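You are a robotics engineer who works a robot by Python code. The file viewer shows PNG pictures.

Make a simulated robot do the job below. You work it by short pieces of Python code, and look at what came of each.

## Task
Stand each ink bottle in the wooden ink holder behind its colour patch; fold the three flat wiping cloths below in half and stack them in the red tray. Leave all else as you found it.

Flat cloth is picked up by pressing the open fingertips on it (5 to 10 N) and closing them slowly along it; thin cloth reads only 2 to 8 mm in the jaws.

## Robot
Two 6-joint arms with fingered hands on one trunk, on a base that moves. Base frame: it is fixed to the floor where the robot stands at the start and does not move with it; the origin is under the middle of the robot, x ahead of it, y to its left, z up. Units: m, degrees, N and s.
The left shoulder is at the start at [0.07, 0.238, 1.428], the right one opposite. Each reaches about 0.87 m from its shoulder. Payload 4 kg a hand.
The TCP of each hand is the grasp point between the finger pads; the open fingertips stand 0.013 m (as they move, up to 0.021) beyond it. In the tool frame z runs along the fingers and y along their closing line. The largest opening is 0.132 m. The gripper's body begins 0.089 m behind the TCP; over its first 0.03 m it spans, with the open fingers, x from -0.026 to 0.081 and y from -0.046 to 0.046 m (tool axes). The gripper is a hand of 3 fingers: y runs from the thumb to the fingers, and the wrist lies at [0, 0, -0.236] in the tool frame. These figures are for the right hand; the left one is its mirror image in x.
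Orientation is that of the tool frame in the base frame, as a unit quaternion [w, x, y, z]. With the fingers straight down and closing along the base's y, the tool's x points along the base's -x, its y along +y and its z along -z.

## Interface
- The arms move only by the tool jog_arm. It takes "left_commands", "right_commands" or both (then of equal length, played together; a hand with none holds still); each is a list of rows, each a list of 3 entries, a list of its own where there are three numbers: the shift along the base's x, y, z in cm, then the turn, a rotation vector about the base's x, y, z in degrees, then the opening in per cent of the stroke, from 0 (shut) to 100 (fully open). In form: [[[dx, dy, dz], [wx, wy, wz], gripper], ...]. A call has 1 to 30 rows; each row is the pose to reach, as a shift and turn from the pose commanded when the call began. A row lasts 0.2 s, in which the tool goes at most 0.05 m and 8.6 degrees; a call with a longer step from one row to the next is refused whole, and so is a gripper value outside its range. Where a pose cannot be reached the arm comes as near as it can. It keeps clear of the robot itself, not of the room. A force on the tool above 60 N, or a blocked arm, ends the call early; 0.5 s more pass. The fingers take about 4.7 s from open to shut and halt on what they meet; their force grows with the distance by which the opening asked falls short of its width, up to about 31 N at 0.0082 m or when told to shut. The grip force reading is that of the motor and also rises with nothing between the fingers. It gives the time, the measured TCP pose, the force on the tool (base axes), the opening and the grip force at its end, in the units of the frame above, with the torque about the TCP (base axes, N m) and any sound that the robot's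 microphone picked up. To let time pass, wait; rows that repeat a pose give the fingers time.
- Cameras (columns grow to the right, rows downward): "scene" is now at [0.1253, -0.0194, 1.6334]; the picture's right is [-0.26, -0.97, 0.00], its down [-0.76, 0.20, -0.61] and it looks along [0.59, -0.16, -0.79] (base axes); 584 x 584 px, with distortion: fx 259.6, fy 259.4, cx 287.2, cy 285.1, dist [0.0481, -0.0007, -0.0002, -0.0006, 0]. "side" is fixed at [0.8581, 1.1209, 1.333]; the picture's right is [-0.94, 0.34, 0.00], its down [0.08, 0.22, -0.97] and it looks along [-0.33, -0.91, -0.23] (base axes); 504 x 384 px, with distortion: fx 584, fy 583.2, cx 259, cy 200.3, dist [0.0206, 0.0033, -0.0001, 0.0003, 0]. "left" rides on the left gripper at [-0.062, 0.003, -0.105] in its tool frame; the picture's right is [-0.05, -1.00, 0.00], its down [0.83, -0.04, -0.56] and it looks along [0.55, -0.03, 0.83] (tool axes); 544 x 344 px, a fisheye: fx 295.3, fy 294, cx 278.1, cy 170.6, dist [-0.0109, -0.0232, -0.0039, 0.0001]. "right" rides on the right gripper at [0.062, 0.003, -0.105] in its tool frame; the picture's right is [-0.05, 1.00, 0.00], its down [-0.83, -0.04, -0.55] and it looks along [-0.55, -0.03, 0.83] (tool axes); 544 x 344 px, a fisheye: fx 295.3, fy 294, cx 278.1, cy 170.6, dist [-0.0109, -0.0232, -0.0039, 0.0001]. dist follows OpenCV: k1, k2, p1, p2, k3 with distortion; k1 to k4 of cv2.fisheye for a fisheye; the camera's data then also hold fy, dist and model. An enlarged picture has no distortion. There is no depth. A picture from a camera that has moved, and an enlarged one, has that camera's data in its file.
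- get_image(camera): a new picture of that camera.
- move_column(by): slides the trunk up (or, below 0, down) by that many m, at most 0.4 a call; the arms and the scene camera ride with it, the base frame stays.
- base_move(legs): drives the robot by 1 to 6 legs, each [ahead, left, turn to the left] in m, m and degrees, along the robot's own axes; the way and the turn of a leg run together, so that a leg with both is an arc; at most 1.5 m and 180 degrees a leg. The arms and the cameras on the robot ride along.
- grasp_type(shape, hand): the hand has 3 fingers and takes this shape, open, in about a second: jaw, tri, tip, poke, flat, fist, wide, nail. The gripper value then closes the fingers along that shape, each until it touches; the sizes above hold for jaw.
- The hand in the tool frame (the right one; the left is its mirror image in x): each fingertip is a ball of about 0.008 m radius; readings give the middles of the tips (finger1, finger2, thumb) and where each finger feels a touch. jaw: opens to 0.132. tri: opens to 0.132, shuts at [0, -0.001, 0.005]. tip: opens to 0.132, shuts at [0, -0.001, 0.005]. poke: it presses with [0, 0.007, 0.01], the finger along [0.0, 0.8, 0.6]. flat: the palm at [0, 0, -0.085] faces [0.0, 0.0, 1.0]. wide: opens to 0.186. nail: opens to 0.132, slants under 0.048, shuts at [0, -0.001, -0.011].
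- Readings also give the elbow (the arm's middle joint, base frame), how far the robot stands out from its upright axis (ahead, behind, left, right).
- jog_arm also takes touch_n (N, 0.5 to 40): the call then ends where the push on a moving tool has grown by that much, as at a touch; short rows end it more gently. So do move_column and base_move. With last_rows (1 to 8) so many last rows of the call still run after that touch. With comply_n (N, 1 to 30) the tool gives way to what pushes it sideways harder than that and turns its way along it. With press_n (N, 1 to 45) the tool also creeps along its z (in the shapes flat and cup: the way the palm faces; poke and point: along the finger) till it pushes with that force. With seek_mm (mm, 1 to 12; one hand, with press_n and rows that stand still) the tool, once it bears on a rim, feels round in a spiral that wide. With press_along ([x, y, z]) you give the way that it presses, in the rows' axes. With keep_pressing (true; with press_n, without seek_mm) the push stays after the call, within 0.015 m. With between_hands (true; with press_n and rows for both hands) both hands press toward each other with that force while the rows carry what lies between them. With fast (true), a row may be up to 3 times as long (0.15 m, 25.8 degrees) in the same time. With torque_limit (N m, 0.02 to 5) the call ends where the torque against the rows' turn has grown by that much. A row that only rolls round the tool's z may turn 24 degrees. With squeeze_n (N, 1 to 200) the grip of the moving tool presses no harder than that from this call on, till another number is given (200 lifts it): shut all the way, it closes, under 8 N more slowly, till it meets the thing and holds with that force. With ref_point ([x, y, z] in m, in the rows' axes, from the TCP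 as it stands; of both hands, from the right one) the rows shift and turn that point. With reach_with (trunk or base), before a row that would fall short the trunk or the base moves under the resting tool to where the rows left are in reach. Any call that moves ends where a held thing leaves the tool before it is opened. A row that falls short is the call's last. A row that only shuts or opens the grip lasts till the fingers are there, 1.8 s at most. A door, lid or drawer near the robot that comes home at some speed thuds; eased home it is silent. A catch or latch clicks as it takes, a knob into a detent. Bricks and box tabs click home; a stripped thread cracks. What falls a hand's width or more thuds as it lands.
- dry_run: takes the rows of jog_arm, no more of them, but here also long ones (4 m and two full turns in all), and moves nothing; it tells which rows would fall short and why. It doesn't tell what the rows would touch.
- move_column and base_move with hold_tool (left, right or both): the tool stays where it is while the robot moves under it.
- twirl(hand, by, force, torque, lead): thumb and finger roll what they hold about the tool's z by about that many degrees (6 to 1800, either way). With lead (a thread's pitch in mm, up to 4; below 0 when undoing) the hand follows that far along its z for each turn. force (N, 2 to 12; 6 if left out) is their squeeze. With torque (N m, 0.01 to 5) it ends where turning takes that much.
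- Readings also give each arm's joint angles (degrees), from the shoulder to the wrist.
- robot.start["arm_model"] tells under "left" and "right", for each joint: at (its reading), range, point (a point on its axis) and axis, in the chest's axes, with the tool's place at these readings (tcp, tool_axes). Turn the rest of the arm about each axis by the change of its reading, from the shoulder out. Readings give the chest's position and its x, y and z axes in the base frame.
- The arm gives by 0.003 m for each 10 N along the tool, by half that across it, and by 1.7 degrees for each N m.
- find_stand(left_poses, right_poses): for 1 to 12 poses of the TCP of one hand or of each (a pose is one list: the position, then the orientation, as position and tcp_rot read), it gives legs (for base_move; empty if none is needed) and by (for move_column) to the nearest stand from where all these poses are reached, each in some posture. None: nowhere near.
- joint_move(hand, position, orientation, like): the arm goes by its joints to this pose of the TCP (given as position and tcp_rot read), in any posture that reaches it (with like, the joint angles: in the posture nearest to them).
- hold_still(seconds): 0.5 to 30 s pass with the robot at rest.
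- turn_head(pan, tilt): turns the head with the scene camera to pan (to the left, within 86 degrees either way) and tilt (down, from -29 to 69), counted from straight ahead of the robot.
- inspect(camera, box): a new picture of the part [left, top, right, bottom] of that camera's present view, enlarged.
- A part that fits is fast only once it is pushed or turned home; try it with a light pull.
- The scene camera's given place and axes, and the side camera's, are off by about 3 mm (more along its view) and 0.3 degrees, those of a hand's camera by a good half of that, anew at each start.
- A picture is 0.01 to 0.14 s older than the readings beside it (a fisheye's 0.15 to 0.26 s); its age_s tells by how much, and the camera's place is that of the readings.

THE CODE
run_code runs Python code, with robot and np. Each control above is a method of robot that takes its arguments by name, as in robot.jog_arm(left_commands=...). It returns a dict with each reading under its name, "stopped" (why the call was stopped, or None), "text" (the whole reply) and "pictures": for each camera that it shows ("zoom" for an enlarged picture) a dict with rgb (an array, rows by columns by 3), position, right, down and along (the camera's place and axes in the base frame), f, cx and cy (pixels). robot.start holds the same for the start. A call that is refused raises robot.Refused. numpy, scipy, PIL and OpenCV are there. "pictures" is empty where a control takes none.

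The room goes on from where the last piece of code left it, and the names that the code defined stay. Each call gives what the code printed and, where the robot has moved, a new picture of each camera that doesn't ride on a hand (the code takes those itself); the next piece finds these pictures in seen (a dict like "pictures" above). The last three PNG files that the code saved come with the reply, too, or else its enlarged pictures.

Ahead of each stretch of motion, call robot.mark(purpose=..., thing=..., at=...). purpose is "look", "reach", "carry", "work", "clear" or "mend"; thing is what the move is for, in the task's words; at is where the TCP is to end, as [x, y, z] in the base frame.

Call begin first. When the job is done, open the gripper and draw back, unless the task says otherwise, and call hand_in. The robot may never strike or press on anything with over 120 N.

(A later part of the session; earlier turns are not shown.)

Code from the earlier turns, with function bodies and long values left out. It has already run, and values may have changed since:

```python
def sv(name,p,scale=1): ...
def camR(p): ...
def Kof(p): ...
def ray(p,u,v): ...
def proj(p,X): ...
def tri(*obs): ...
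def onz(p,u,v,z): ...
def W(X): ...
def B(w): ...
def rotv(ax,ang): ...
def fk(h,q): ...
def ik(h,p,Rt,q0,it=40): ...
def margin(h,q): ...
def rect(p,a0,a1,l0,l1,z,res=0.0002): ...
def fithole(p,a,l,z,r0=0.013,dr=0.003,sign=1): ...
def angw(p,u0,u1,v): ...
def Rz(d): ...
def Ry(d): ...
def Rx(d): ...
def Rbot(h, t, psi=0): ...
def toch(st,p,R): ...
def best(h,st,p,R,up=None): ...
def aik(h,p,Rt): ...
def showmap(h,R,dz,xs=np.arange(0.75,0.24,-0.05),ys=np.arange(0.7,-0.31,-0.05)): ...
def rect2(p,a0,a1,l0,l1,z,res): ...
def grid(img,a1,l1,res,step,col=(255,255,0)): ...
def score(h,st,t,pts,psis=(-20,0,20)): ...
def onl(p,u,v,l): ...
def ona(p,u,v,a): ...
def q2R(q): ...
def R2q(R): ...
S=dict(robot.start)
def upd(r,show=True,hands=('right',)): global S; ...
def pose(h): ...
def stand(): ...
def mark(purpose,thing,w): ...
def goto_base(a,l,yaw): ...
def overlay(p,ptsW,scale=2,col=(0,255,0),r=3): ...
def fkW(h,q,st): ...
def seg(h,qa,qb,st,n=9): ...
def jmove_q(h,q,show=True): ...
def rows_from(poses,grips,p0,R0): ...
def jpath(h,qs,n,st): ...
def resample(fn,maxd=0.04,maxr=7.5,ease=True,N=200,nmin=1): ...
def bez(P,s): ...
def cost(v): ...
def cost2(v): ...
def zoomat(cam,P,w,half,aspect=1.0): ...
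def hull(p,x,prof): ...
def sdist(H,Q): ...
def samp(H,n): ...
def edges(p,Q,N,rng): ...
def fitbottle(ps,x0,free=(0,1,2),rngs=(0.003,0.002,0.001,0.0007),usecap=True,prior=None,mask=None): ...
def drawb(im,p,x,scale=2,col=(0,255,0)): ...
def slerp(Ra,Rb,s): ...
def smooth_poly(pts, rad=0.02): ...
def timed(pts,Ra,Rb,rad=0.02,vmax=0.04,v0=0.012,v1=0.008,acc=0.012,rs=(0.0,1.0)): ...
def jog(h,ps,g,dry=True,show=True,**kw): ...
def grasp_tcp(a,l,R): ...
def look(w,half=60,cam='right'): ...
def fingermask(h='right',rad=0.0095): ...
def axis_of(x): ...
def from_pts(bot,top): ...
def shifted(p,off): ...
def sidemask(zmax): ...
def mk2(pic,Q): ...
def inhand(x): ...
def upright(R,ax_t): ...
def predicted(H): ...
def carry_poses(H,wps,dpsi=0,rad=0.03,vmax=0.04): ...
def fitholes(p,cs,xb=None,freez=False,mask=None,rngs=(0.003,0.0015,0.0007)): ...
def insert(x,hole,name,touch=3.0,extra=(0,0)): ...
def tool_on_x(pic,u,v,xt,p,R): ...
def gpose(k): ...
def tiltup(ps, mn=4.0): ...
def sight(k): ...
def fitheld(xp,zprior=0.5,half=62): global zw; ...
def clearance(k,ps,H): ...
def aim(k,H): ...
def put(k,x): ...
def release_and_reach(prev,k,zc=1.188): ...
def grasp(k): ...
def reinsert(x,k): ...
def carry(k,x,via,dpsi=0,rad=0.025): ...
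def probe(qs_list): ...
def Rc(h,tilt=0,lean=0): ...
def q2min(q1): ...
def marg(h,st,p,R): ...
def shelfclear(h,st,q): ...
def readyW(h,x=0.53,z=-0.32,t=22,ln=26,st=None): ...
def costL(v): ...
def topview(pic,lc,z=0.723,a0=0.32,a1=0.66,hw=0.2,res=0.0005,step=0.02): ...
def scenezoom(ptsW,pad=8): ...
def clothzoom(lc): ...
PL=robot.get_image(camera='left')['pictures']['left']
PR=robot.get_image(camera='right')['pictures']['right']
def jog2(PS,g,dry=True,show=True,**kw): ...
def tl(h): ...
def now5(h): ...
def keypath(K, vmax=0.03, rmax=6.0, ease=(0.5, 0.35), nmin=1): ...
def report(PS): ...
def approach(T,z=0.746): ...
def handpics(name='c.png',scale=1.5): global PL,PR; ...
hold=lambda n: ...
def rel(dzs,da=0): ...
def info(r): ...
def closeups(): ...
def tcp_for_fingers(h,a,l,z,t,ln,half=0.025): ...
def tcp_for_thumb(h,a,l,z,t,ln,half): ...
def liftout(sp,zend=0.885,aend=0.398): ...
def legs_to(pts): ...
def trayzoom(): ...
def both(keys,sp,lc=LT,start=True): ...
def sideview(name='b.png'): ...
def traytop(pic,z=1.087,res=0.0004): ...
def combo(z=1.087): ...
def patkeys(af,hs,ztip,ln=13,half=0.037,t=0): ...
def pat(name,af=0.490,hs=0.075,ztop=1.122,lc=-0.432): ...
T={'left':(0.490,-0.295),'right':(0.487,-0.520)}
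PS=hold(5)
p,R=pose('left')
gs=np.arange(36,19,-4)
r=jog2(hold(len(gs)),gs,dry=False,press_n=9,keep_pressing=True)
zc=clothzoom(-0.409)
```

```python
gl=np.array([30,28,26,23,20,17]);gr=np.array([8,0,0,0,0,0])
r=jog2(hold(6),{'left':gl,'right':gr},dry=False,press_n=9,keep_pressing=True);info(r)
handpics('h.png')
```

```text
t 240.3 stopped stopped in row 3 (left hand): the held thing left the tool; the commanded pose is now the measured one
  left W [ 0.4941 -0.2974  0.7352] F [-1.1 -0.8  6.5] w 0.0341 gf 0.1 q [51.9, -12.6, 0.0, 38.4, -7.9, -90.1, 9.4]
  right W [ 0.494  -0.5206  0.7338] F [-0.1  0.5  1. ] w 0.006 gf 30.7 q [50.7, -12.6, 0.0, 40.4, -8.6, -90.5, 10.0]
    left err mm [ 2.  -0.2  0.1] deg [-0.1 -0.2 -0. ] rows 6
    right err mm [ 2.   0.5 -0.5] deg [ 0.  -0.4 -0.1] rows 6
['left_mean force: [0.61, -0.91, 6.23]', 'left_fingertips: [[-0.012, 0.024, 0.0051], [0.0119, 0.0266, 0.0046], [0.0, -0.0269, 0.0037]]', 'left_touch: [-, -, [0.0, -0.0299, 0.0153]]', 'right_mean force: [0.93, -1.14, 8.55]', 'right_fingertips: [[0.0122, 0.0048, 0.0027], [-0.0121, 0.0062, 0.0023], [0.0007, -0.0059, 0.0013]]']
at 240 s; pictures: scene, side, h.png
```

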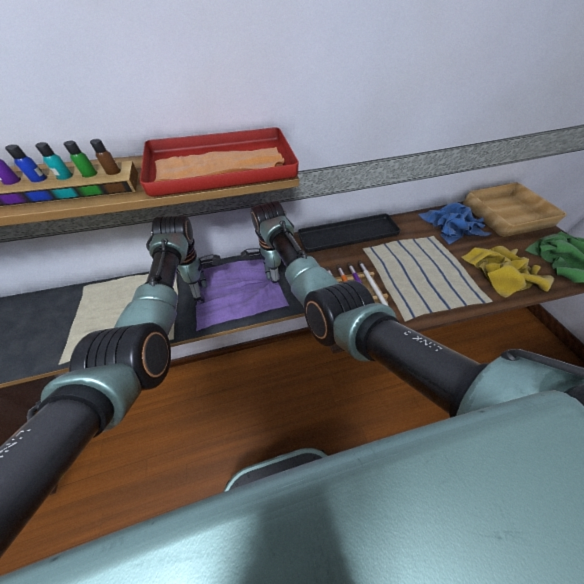

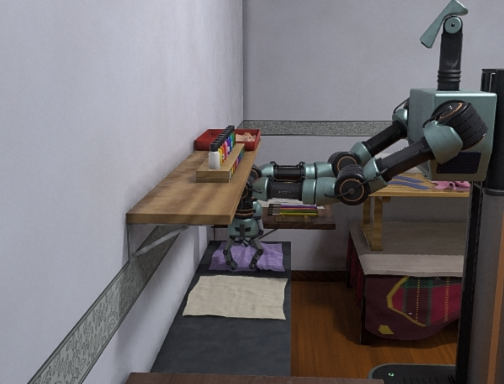

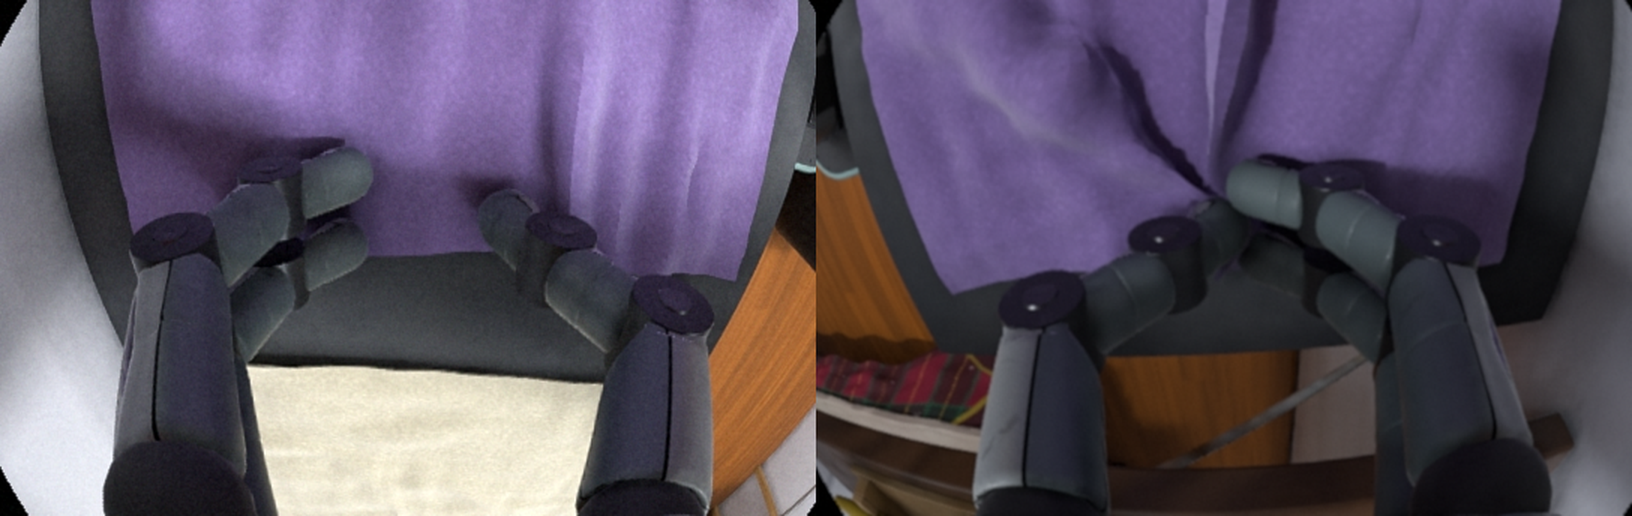

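```python
sv('c.png',np.hstack([topview(PL,-0.33,hw=0.1),topview(PR,-0.485,hw=0.1)]),1.2)
zc=clothzoom(-0.409);sv('c2.png',topview(zc,-0.409),1.2)
zl=robot.inspect(camera='left',box=[170,70,420,230])['pictures']['zoom'];sv('c3.png',zl,2)
print(S['left_moment'],now5('left'))
```

```text
[0.05, 0.0, 0.0] [np.float64(0.49407623415778934), np.float64(-0.29739010548513106), np.float64(0.7352), np.float64(0.7311246964770258), np.float64(-0.06539609384745346)]
at 241 s; pictures: c.png, c2.png, c3.png
```

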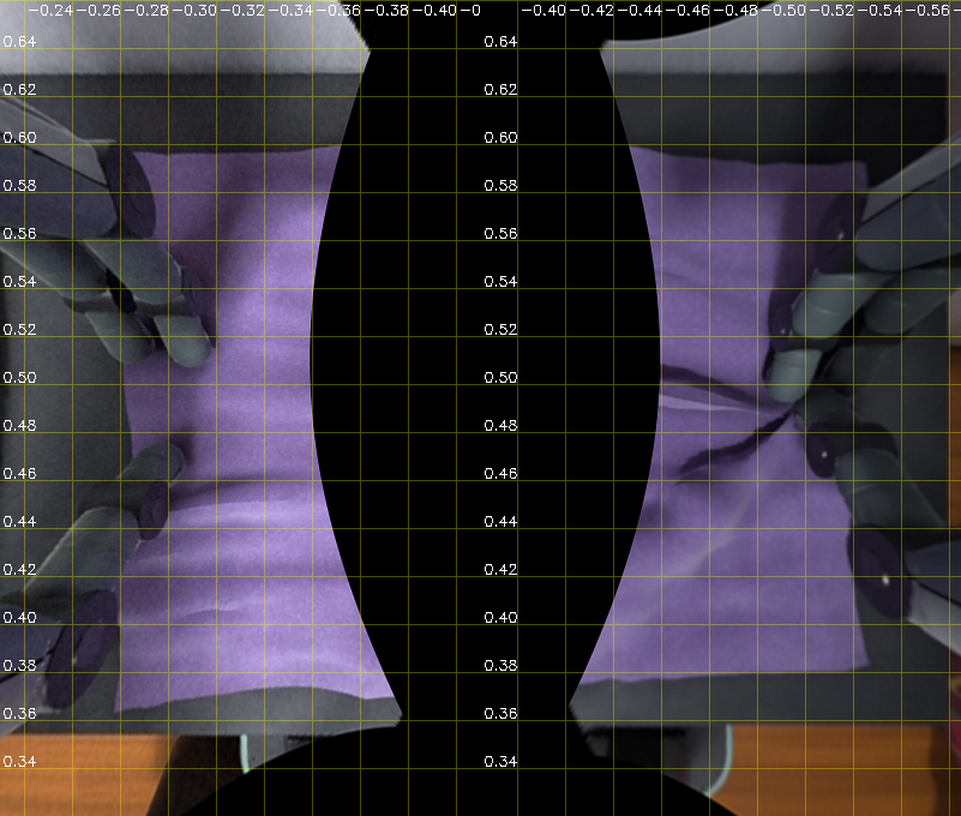

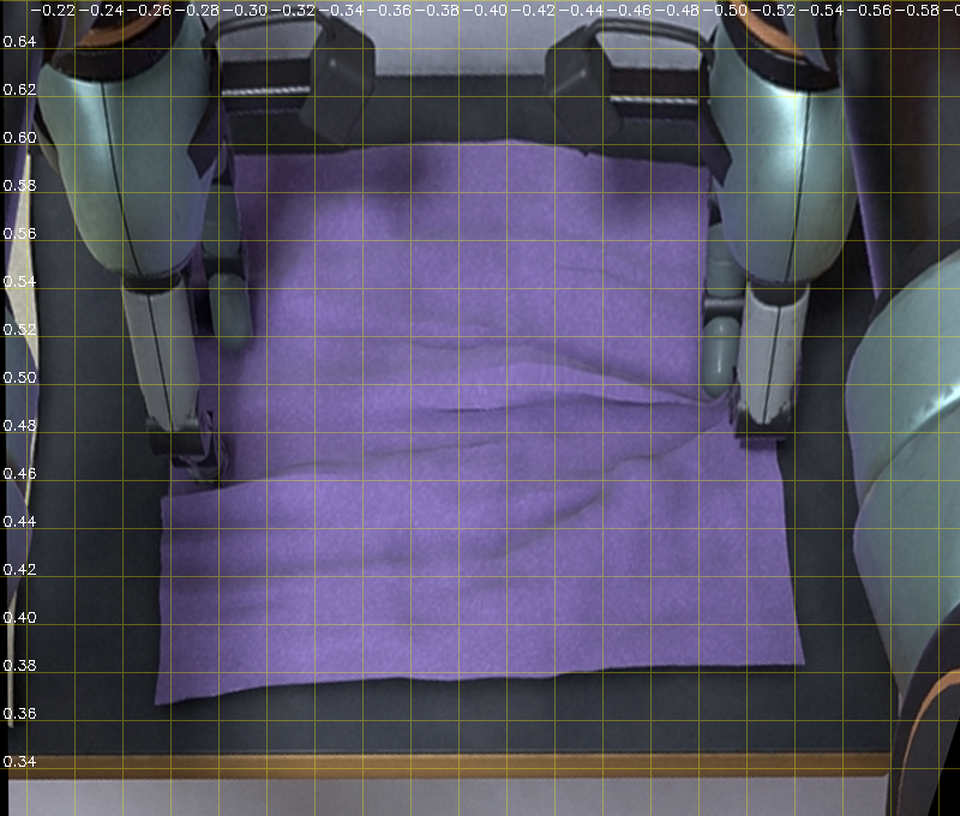

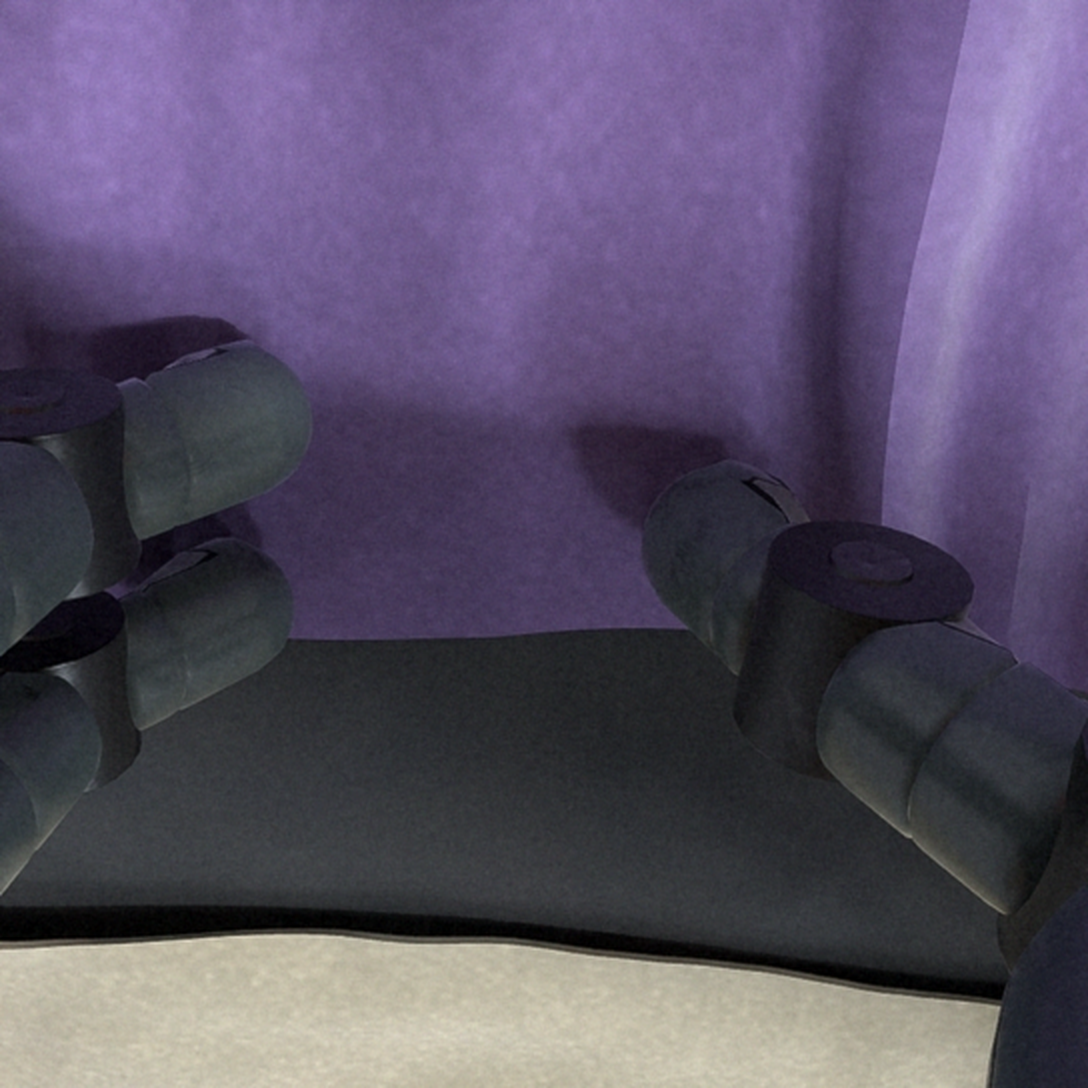

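```python
mark('mend','purple wiping cloth',[0.481,-0.307,0.735])
n=now5('left')
K={'left':[n,[n[0]-0.001,n[1],0.744,0.5,0],[0.487,-0.303,0.752,0.3,0],[0.481,-0.307,0.745,0,0]]}
PS=keypath(K,vmax=0.008,rmax=4,nmin=5);m=len(PS['left'])
g=np.interp(np.arange(m),[0,1,m-2],[26,27,47])
r=jog2(PS,{'left':g});info(r)
r=jog2({'left':[pose('left')]*5},47,dry=False,press_n=9.5,keep_pressing=True);info(r);print(S['left_moment'],S['right_width'],S['right_grasp_force'])
handpics('h.png');sv('c.png',np.hstack([topview(PL,-0.33,hw=0.1),topview(PR,-0.485,hw=0.1)]),1.2)
```

```text
t 242.5 stopped None
  left W [ 0.4811 -0.3066  0.7418] F [ 0.4 -0.7  0.5] w 0.0612 gf 0.1 q [48.5, -14.1, 0.0, 45.4, -9.6, -94.5, 9.5]
    left err mm [ 0.1  0.4 -3.2] deg [ 0.2 -0.1 -0.1] rows 6
['left_fingertips: [[-0.0115, 0.0377, 0.0063], [0.0129, 0.0391, 0.0045], [0.0003, -0.0397, 0.0036]]', 'right_fingertips: [[0.0122, 0.0048, 0.0027], [-0.0121, 0.0062, 0.0023], [0.0007, -0.0059, 0.0013]]']
t 243.9 stopped None
  left W [ 0.482  -0.3063  0.7354] F [-0.9 -0.4  9.3] w 0.0617 gf 0.0 q [49.2, -13.9, 0.0, 42.9, -9.3, -92.7, 9.7]
    left err mm [ 0.9  0.3 -6.4] deg [-0.  -0.   0.1] rows 5
['left_mean force: [-0.47, -0.19, 5.68]', 'left_still pressing with: 9.5', 'left_fingertips: [[-0.0121, 0.0377, 0.004], [0.011, 0.0379, 0.0053], [-0.0003, -0.0412, 0.0034]]', 'right_mean force: [0.92, 0.73, 1.59]', 'right_fingertips: [[0.0117, 0.0047, 0.0018], [-0.0121, 0.0062, 0.0023], [0.0007, -0.0059, 0.0013]]']
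[0.17, 0.19, 0.03] 0.006 31.4
at 244 s; pictures: scene, side, h.png, c.png
```

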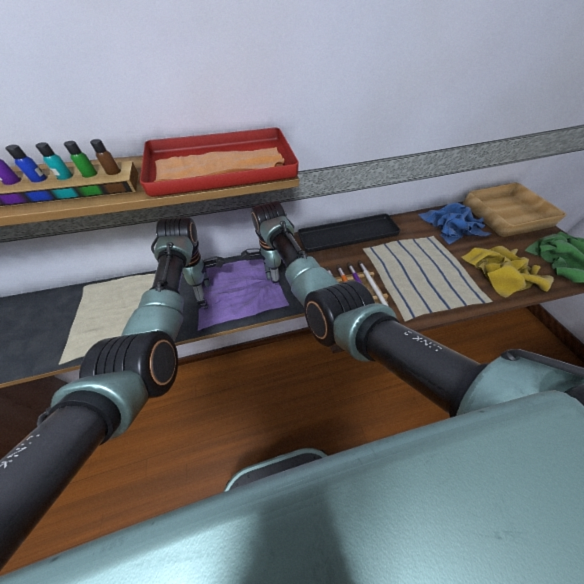

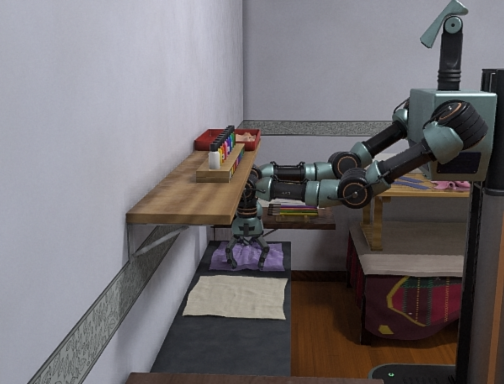

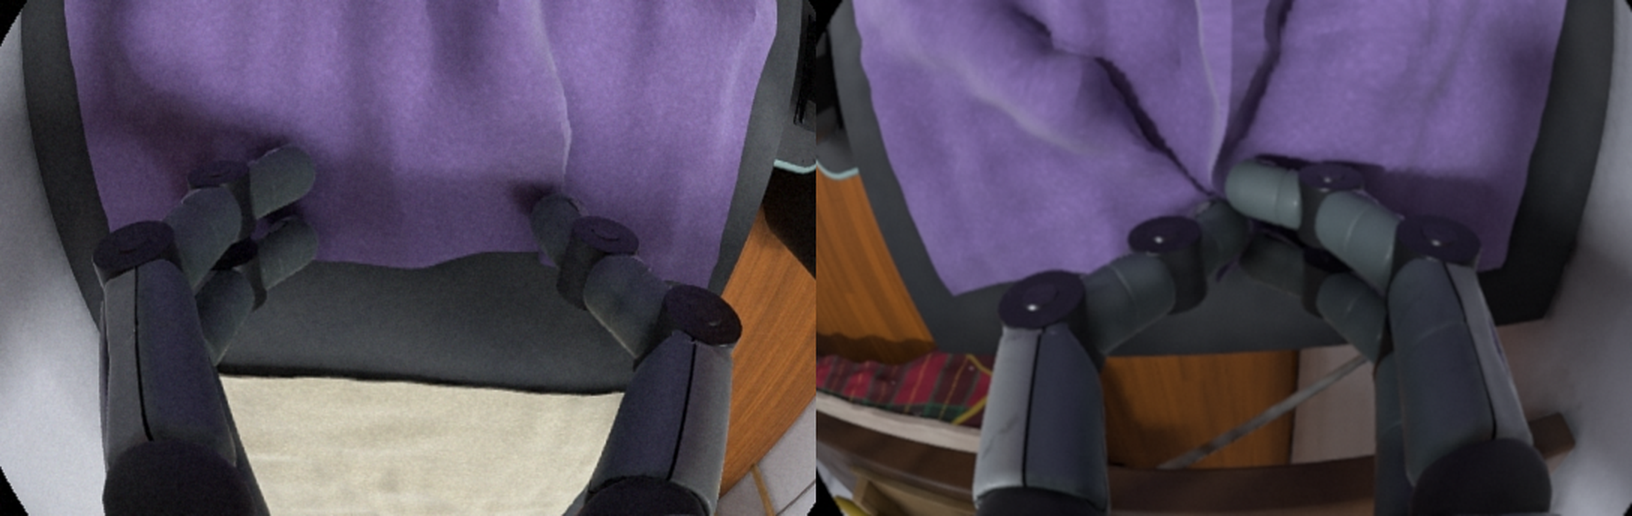

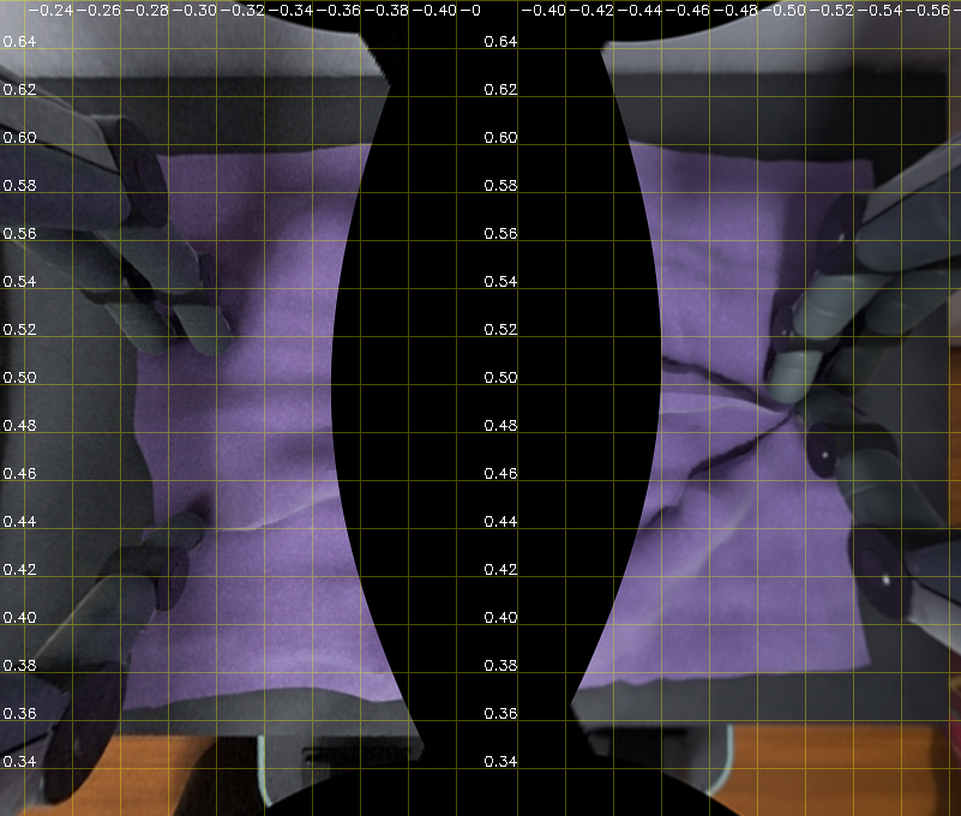

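```python
mark('work','purple wiping cloth',[0.481,-0.307,0.735])
gs=np.r_[np.arange(44.5,9,-2.5),5,0,0]
n=now5('left');p,R=pose('left')
PS={'left':[(p+[-0.00015*(i+1),0,0],Ry(min(0.7,0.1*(i+1)))@R) for i in range(len(gs))]}
r=jog2(PS,gs,dry=False,press_n=9.5);info(r);print(S['left_moment'],S['right_width'],S['right_grasp_force'])
handpics('h.png');sv('c.png',np.hstack([topview(PL,-0.33,hw=0.1),topview(PR,-0.485,hw=0.1)]),1.2)
```

```text
t 248.2 stopped None
  left W [ 0.4817 -0.3062  0.7328] F [ 3.8 -0.6  9.5] w 0.0074 gf 30.5 q [49.4, -13.7, 0.0, 42.1, -9.0, -92.4, 9.8]
    left err mm [ 2.4  0.1 -2.6] deg [-0.1 -0.4 -0.1] rows 18
['left_fingertips: [[-0.0126, 0.0056, 0.0022], [0.0119, 0.0079, 0.003], [0.0, -0.0043, 0.0007]]', 'right_fingertips: [[0.0117, 0.0047, 0.0018], [-0.0121, 0.0062, 0.0023], [0.0007, -0.0059, 0.0013]]']
[0.16, -0.1, -0.03] 0.006 30.6
at 248 s; pictures: scene, side, h.png, c.png
```

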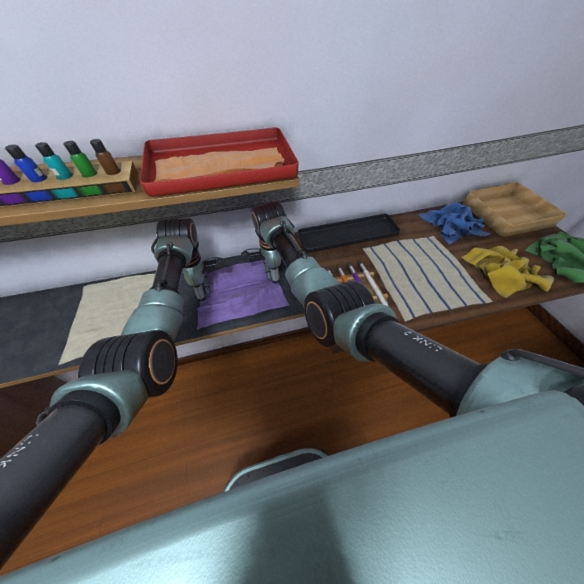

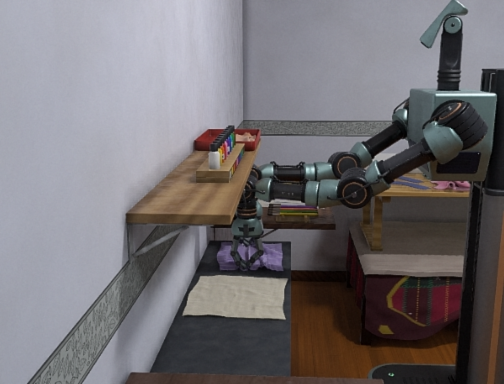

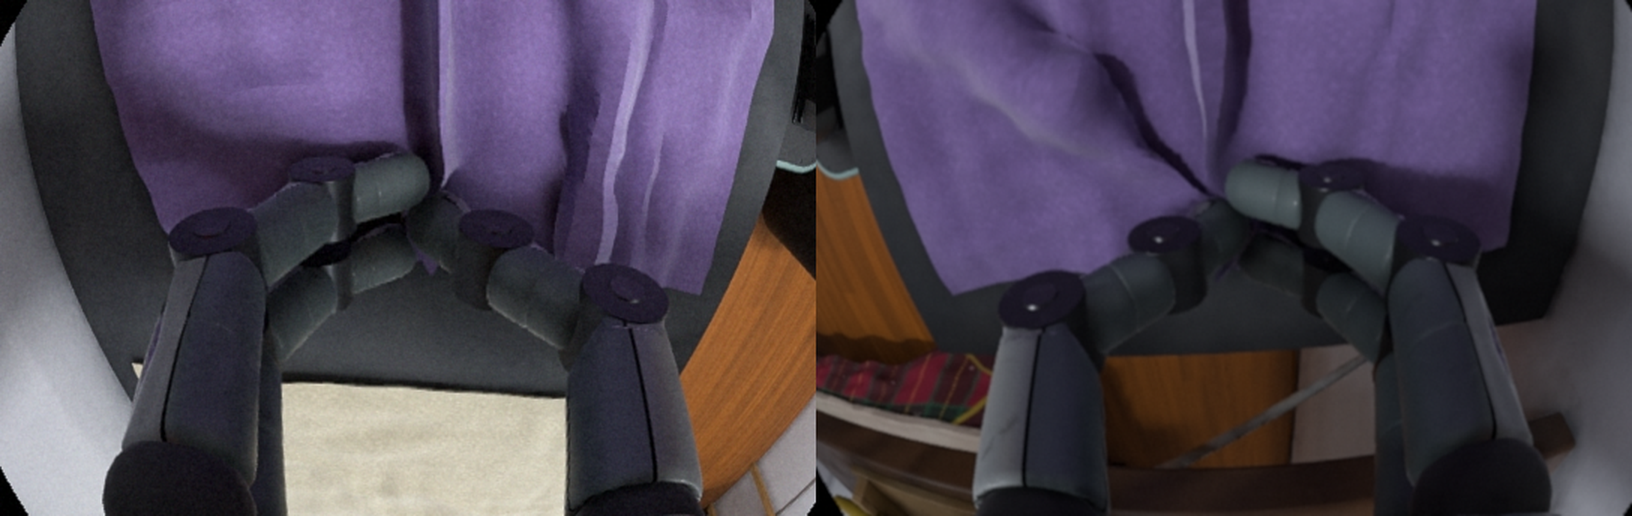

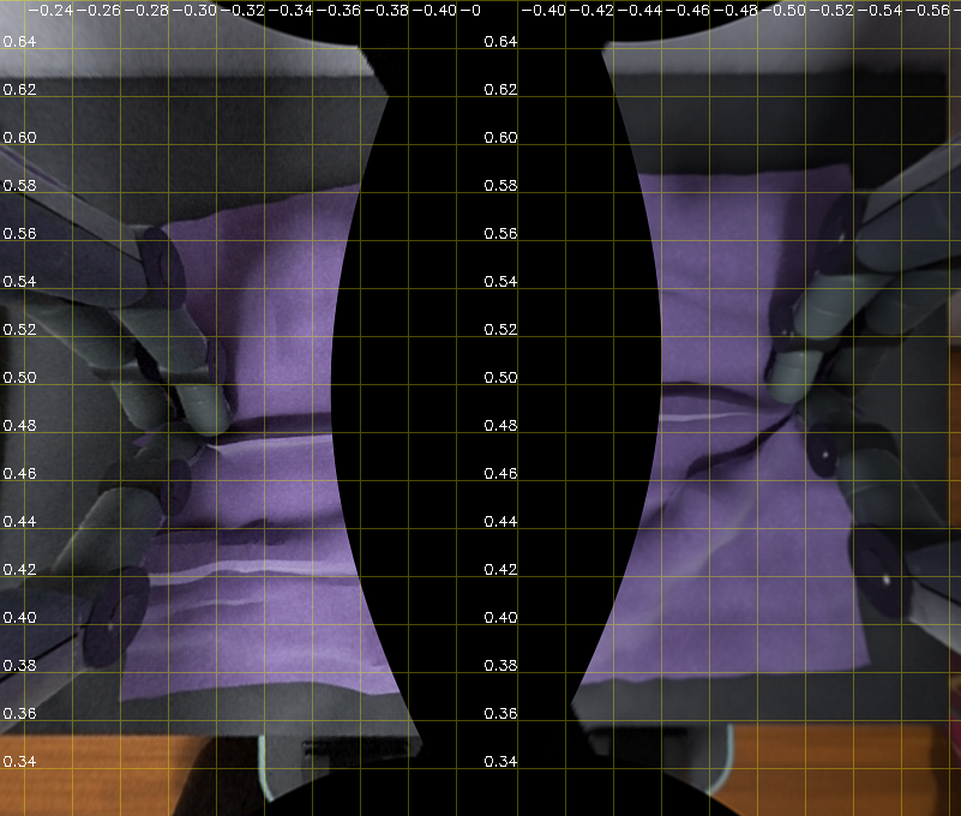

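```python
mark('mend','purple wiping cloth',[0.497,-0.306,0.735])
gs=np.array([4,8,12,16,20,24,28,30]);p,R=pose('left')
PS={'left':[(p+[0.016*(i+1)/len(gs),0.001*(i+1)/len(gs),0.0012*min(1,(i+1)/2)],R) for i in range(len(gs))]}
r=jog2(PS,gs,dry=False,press_n=7);info(r);print(S['left_moment'],S['right_width'],S['right_grasp_force'])
handpics('h.png');sv('c.png',np.hstack([topview(PL,-0.33,hw=0.1),topview(PR,-0.485,hw=0.1)]),1.2)
zc=clothzoom(-0.409);sv('c2.png',topview(zc,-0.409),1.2)
```

```text
t 250.3 stopped None
  left W [ 0.4977 -0.306   0.7332] F [ 3.7 -0.5  4.4] w 0.0326 gf 0.0 q [55.6, -12.9, 0.0, 31.1, -7.1, -87.5, 10.7]
    left err mm [-0.  -0.7 -0.8] deg [-0.3  0.   0. ] rows 8
['left_fingertips: [[-0.0122, 0.0222, 0.003], [0.012, 0.0179, 0.0016], [-0.0003, -0.016, -0.0003]]', 'right_fingertips: [[0.0117, 0.0047, 0.0018], [-0.0121, 0.0062, 0.0023], [0.0007, -0.0059, 0.0013]]']
[0.0, 0.05, 0.03] 0.006 31.2
at 251 s; pictures: scene, side, h.png, c.png, c2.png
```

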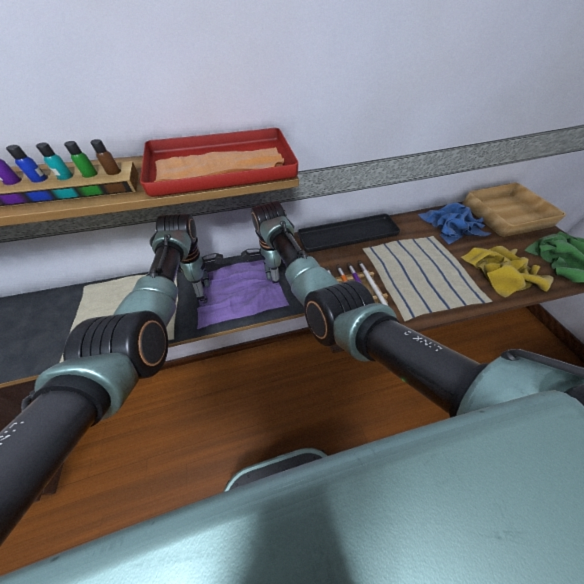

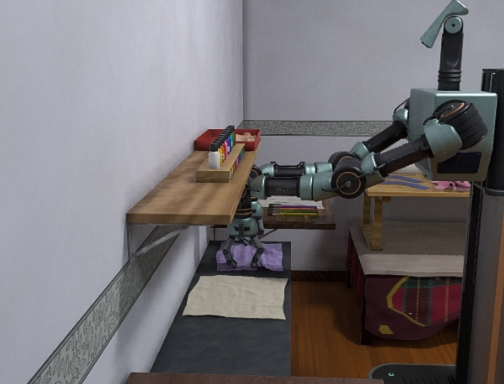

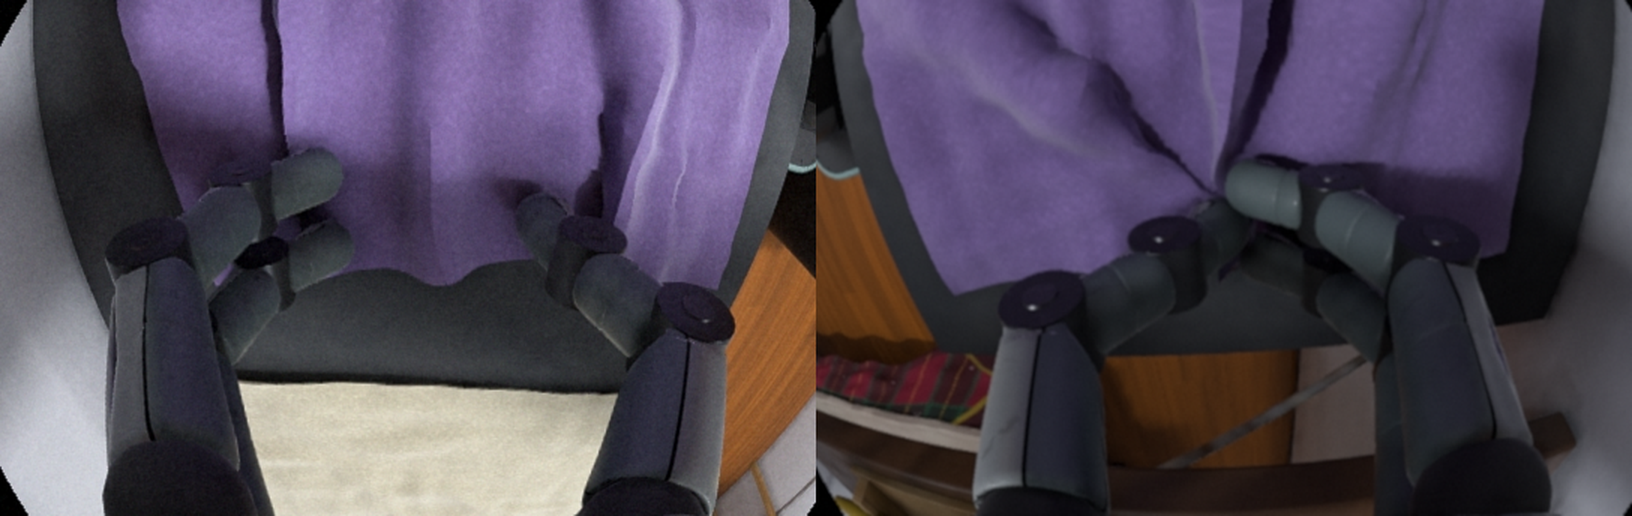

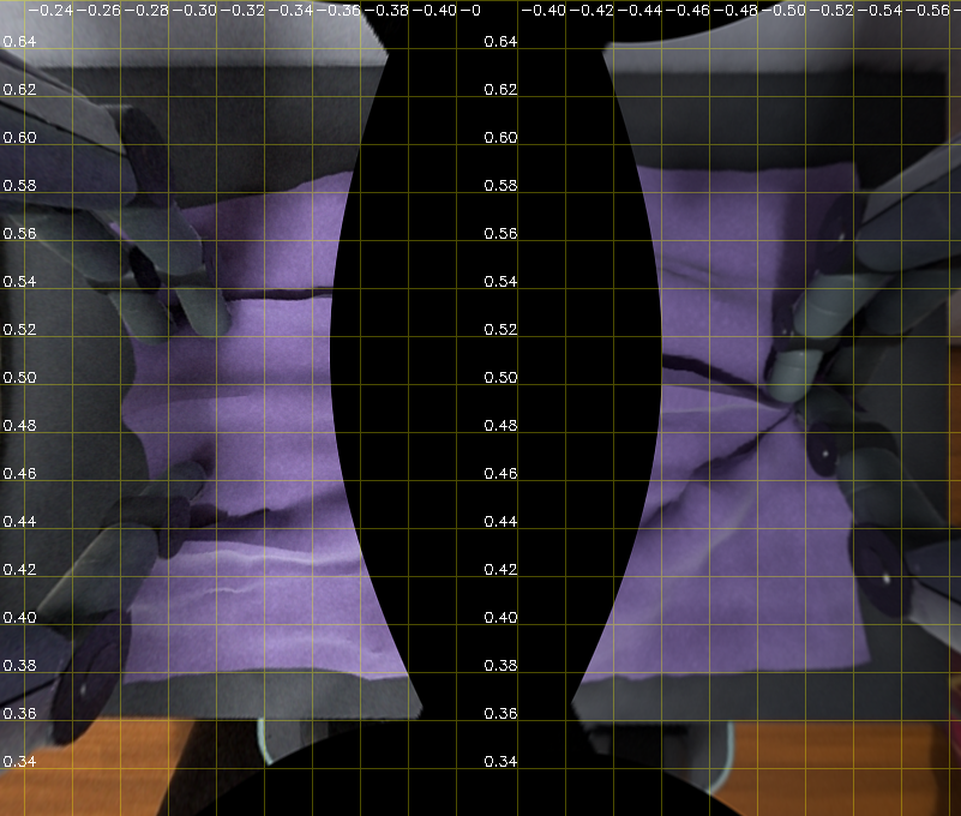

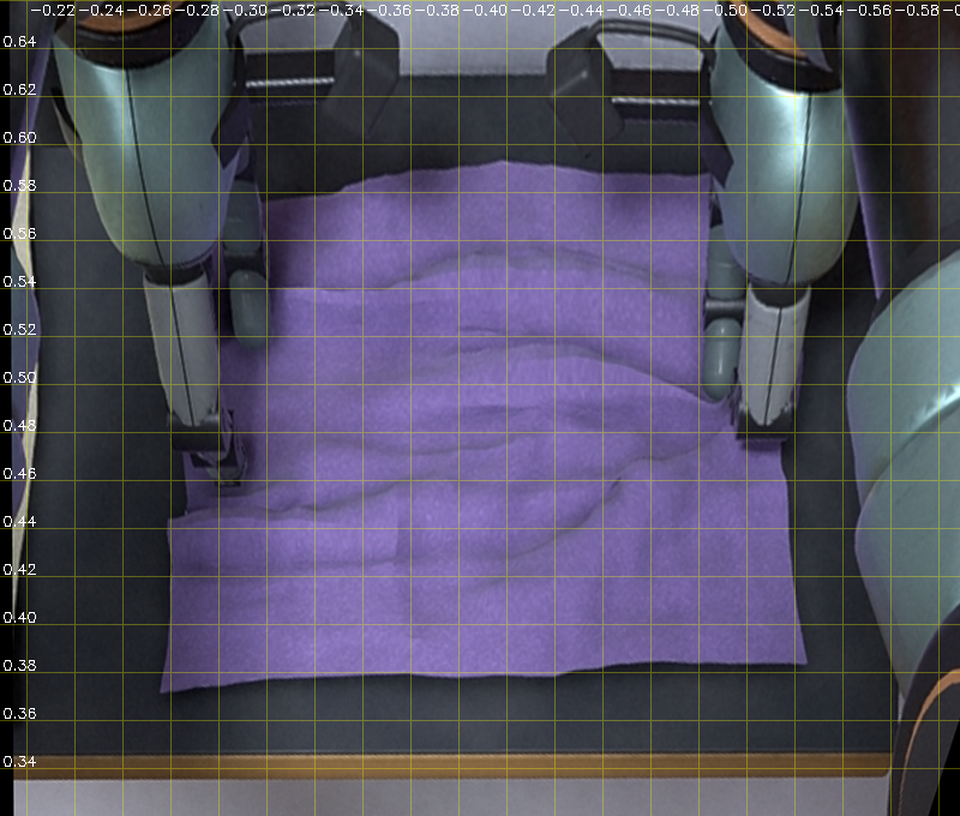

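```python
r=robot.get_image(camera='left');print(r['text'][:900])
PL=r['pictures']['left']
zl=robot.inspect(camera='left',box=[60,0,540,230])['pictures']['zoom'];sv('c3.png',zl,2.2)
rs=robot.inspect(camera='side',box=[195,232,295,282])['pictures']['zoom'];sv('s.png',rs,2.2)
print(now5('left'),now5('right'))
```

```text
taken
[np.float64(0.4977100336527396), np.float64(-0.3059508006222388), np.float64(0.7332), np.float64(-0.22225254264084165), np.float64(0.12773093482701448)] [np.float64(0.49419286866053425), np.float64(-0.5213481068969869), np.float64(0.7332), np.float64(1.0821243766549762), np.float64(-0.4424193981384339)]
at 251 s; pictures: c3.png, s.png
```

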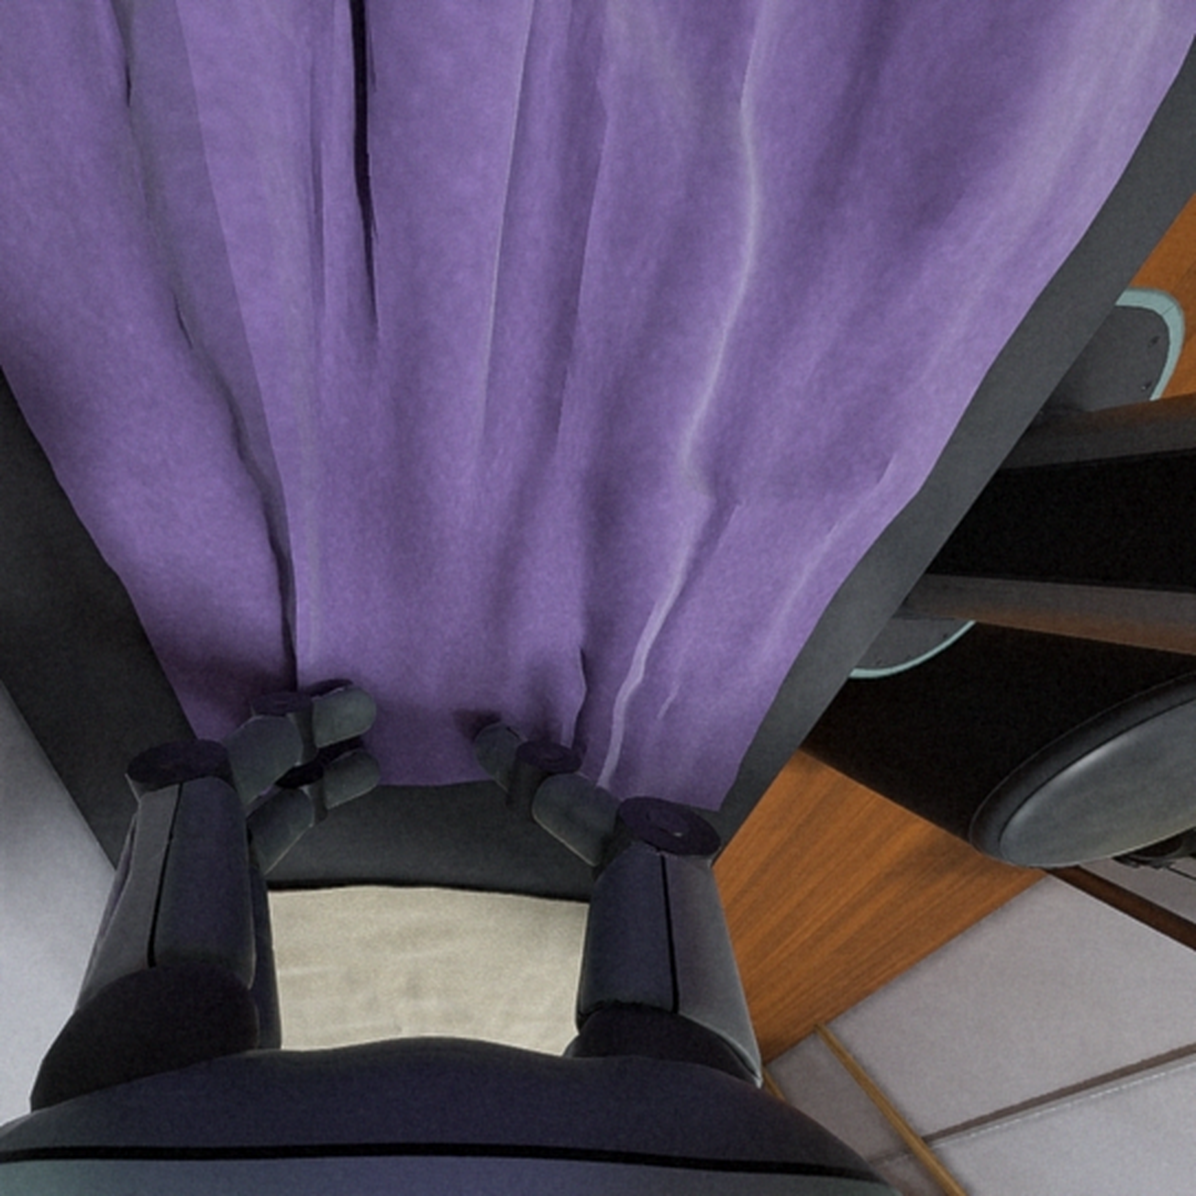

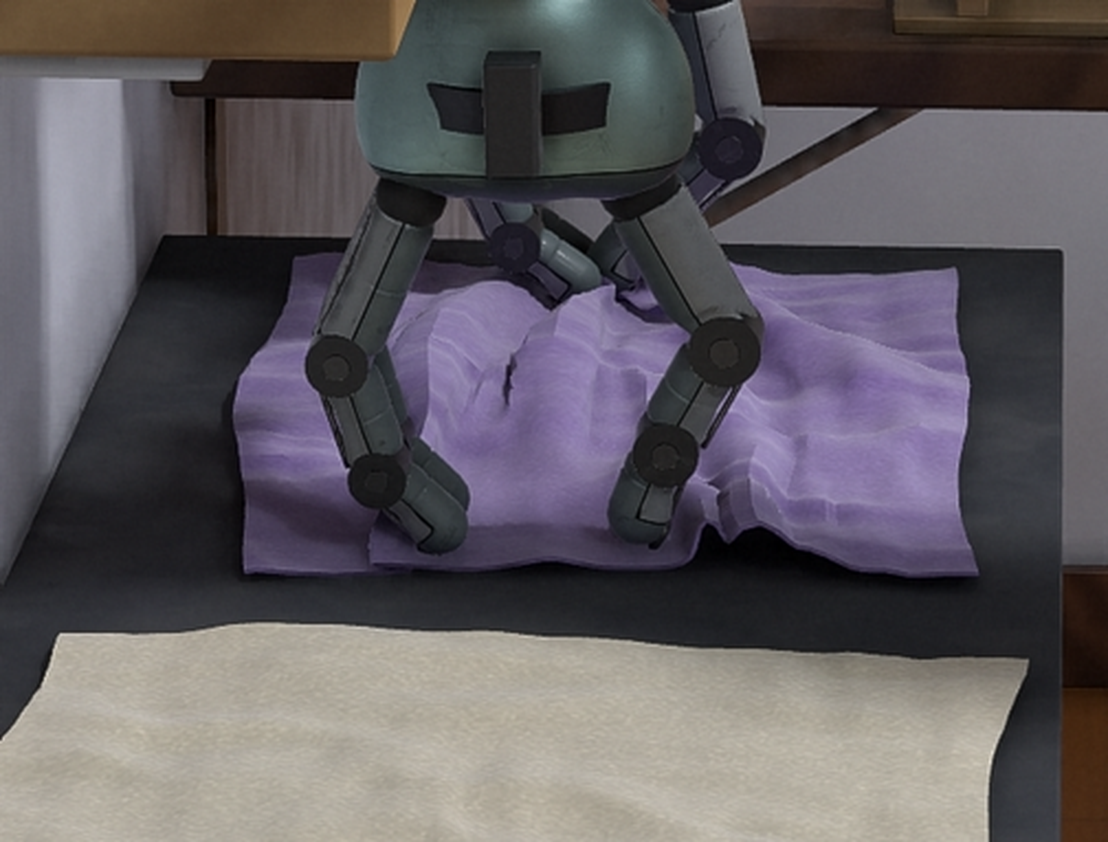

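```python
mark('mend','purple wiping cloth',[0.480,-0.307,0.735])
n=now5('left')
K={'left':[n,[n[0]-0.001,n[1],0.744,0,0],[0.489,-0.3065,0.750,0,0],[0.4795,-0.307,0.745,0,0]]}
PS=keypath(K,vmax=0.008,rmax=4,nmin=5);m=len(PS['left'])
g=np.interp(np.arange(m),[0,1,m-2],[30,30,26])
r=jog2(PS,{'left':g});info(r)
r=jog2({'left':[pose('left')]*5},26,dry=False,press_n=9.5,keep_pressing=True);info(r);print(S['left_moment'],S['right_width'],S['right_grasp_force'])
handpics('h.png');sv('c.png',np.hstack([topview(PL,-0.33,hw=0.1),topview(PR,-0.485,hw=0.1)]),1.2)
rs=robot.inspect(camera='side',box=[195,232,295,282])['pictures']['zoom'];sv('s.png',rs,2.2)
```

```text
t 252.7 stopped None
  left W [ 0.4757 -0.3062  0.7421] F [ 0.5 -0.4  0.4] w 0.0343 gf 0.0 q [47.9, -14.0, 0.0, 46.5, -9.2, -95.9, 9.3]
    left err mm [-3.8  0.8 -2.9] deg [-0.2  0.8 -0. ] rows 6
['left_fingertips: [[-0.0124, 0.025, 0.0045], [0.0124, 0.0236, 0.0057], [0.0005, -0.0258, 0.004]]', 'right_fingertips: [[0.0117, 0.0047, 0.0018], [-0.0121, 0.0062, 0.0023], [0.0007, -0.0059, 0.0013]]']
t 254.2 stopped None
  left W [ 0.4773 -0.3059  0.7349] F [-1.1  0.7  9.8] w 0.0348 gf 0.1 q [48.0, -13.9, 0.0, 44.9, -9.3, -93.8, 9.6]
    left err mm [ 1.5  0.2 -7.2] deg [ 0.1 -0.6  0.2] rows 5
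['left_mean force: [-0.04, -0.07, 5.35]', 'left_still pressing with: 9.5', 'left_fingertips: [[-0.0121, 0.0246, 0.0043], [0.0118, 0.0228, 0.0052], [0.0005, -0.0258, 0.004]]', 'right_mean force: [0.38, -0.03, 1.83]', 'right_fingertips: [[0.0117, 0.0047, 0.0018], [-0.0121, 0.0062, 0.0023], [0.0007, -0.0059, 0.0013]]']
[0.07, -0.08, 0.02] 0.006 30.9
at 254 s; pictures: scene, side, h.png, c.png, s.png
```

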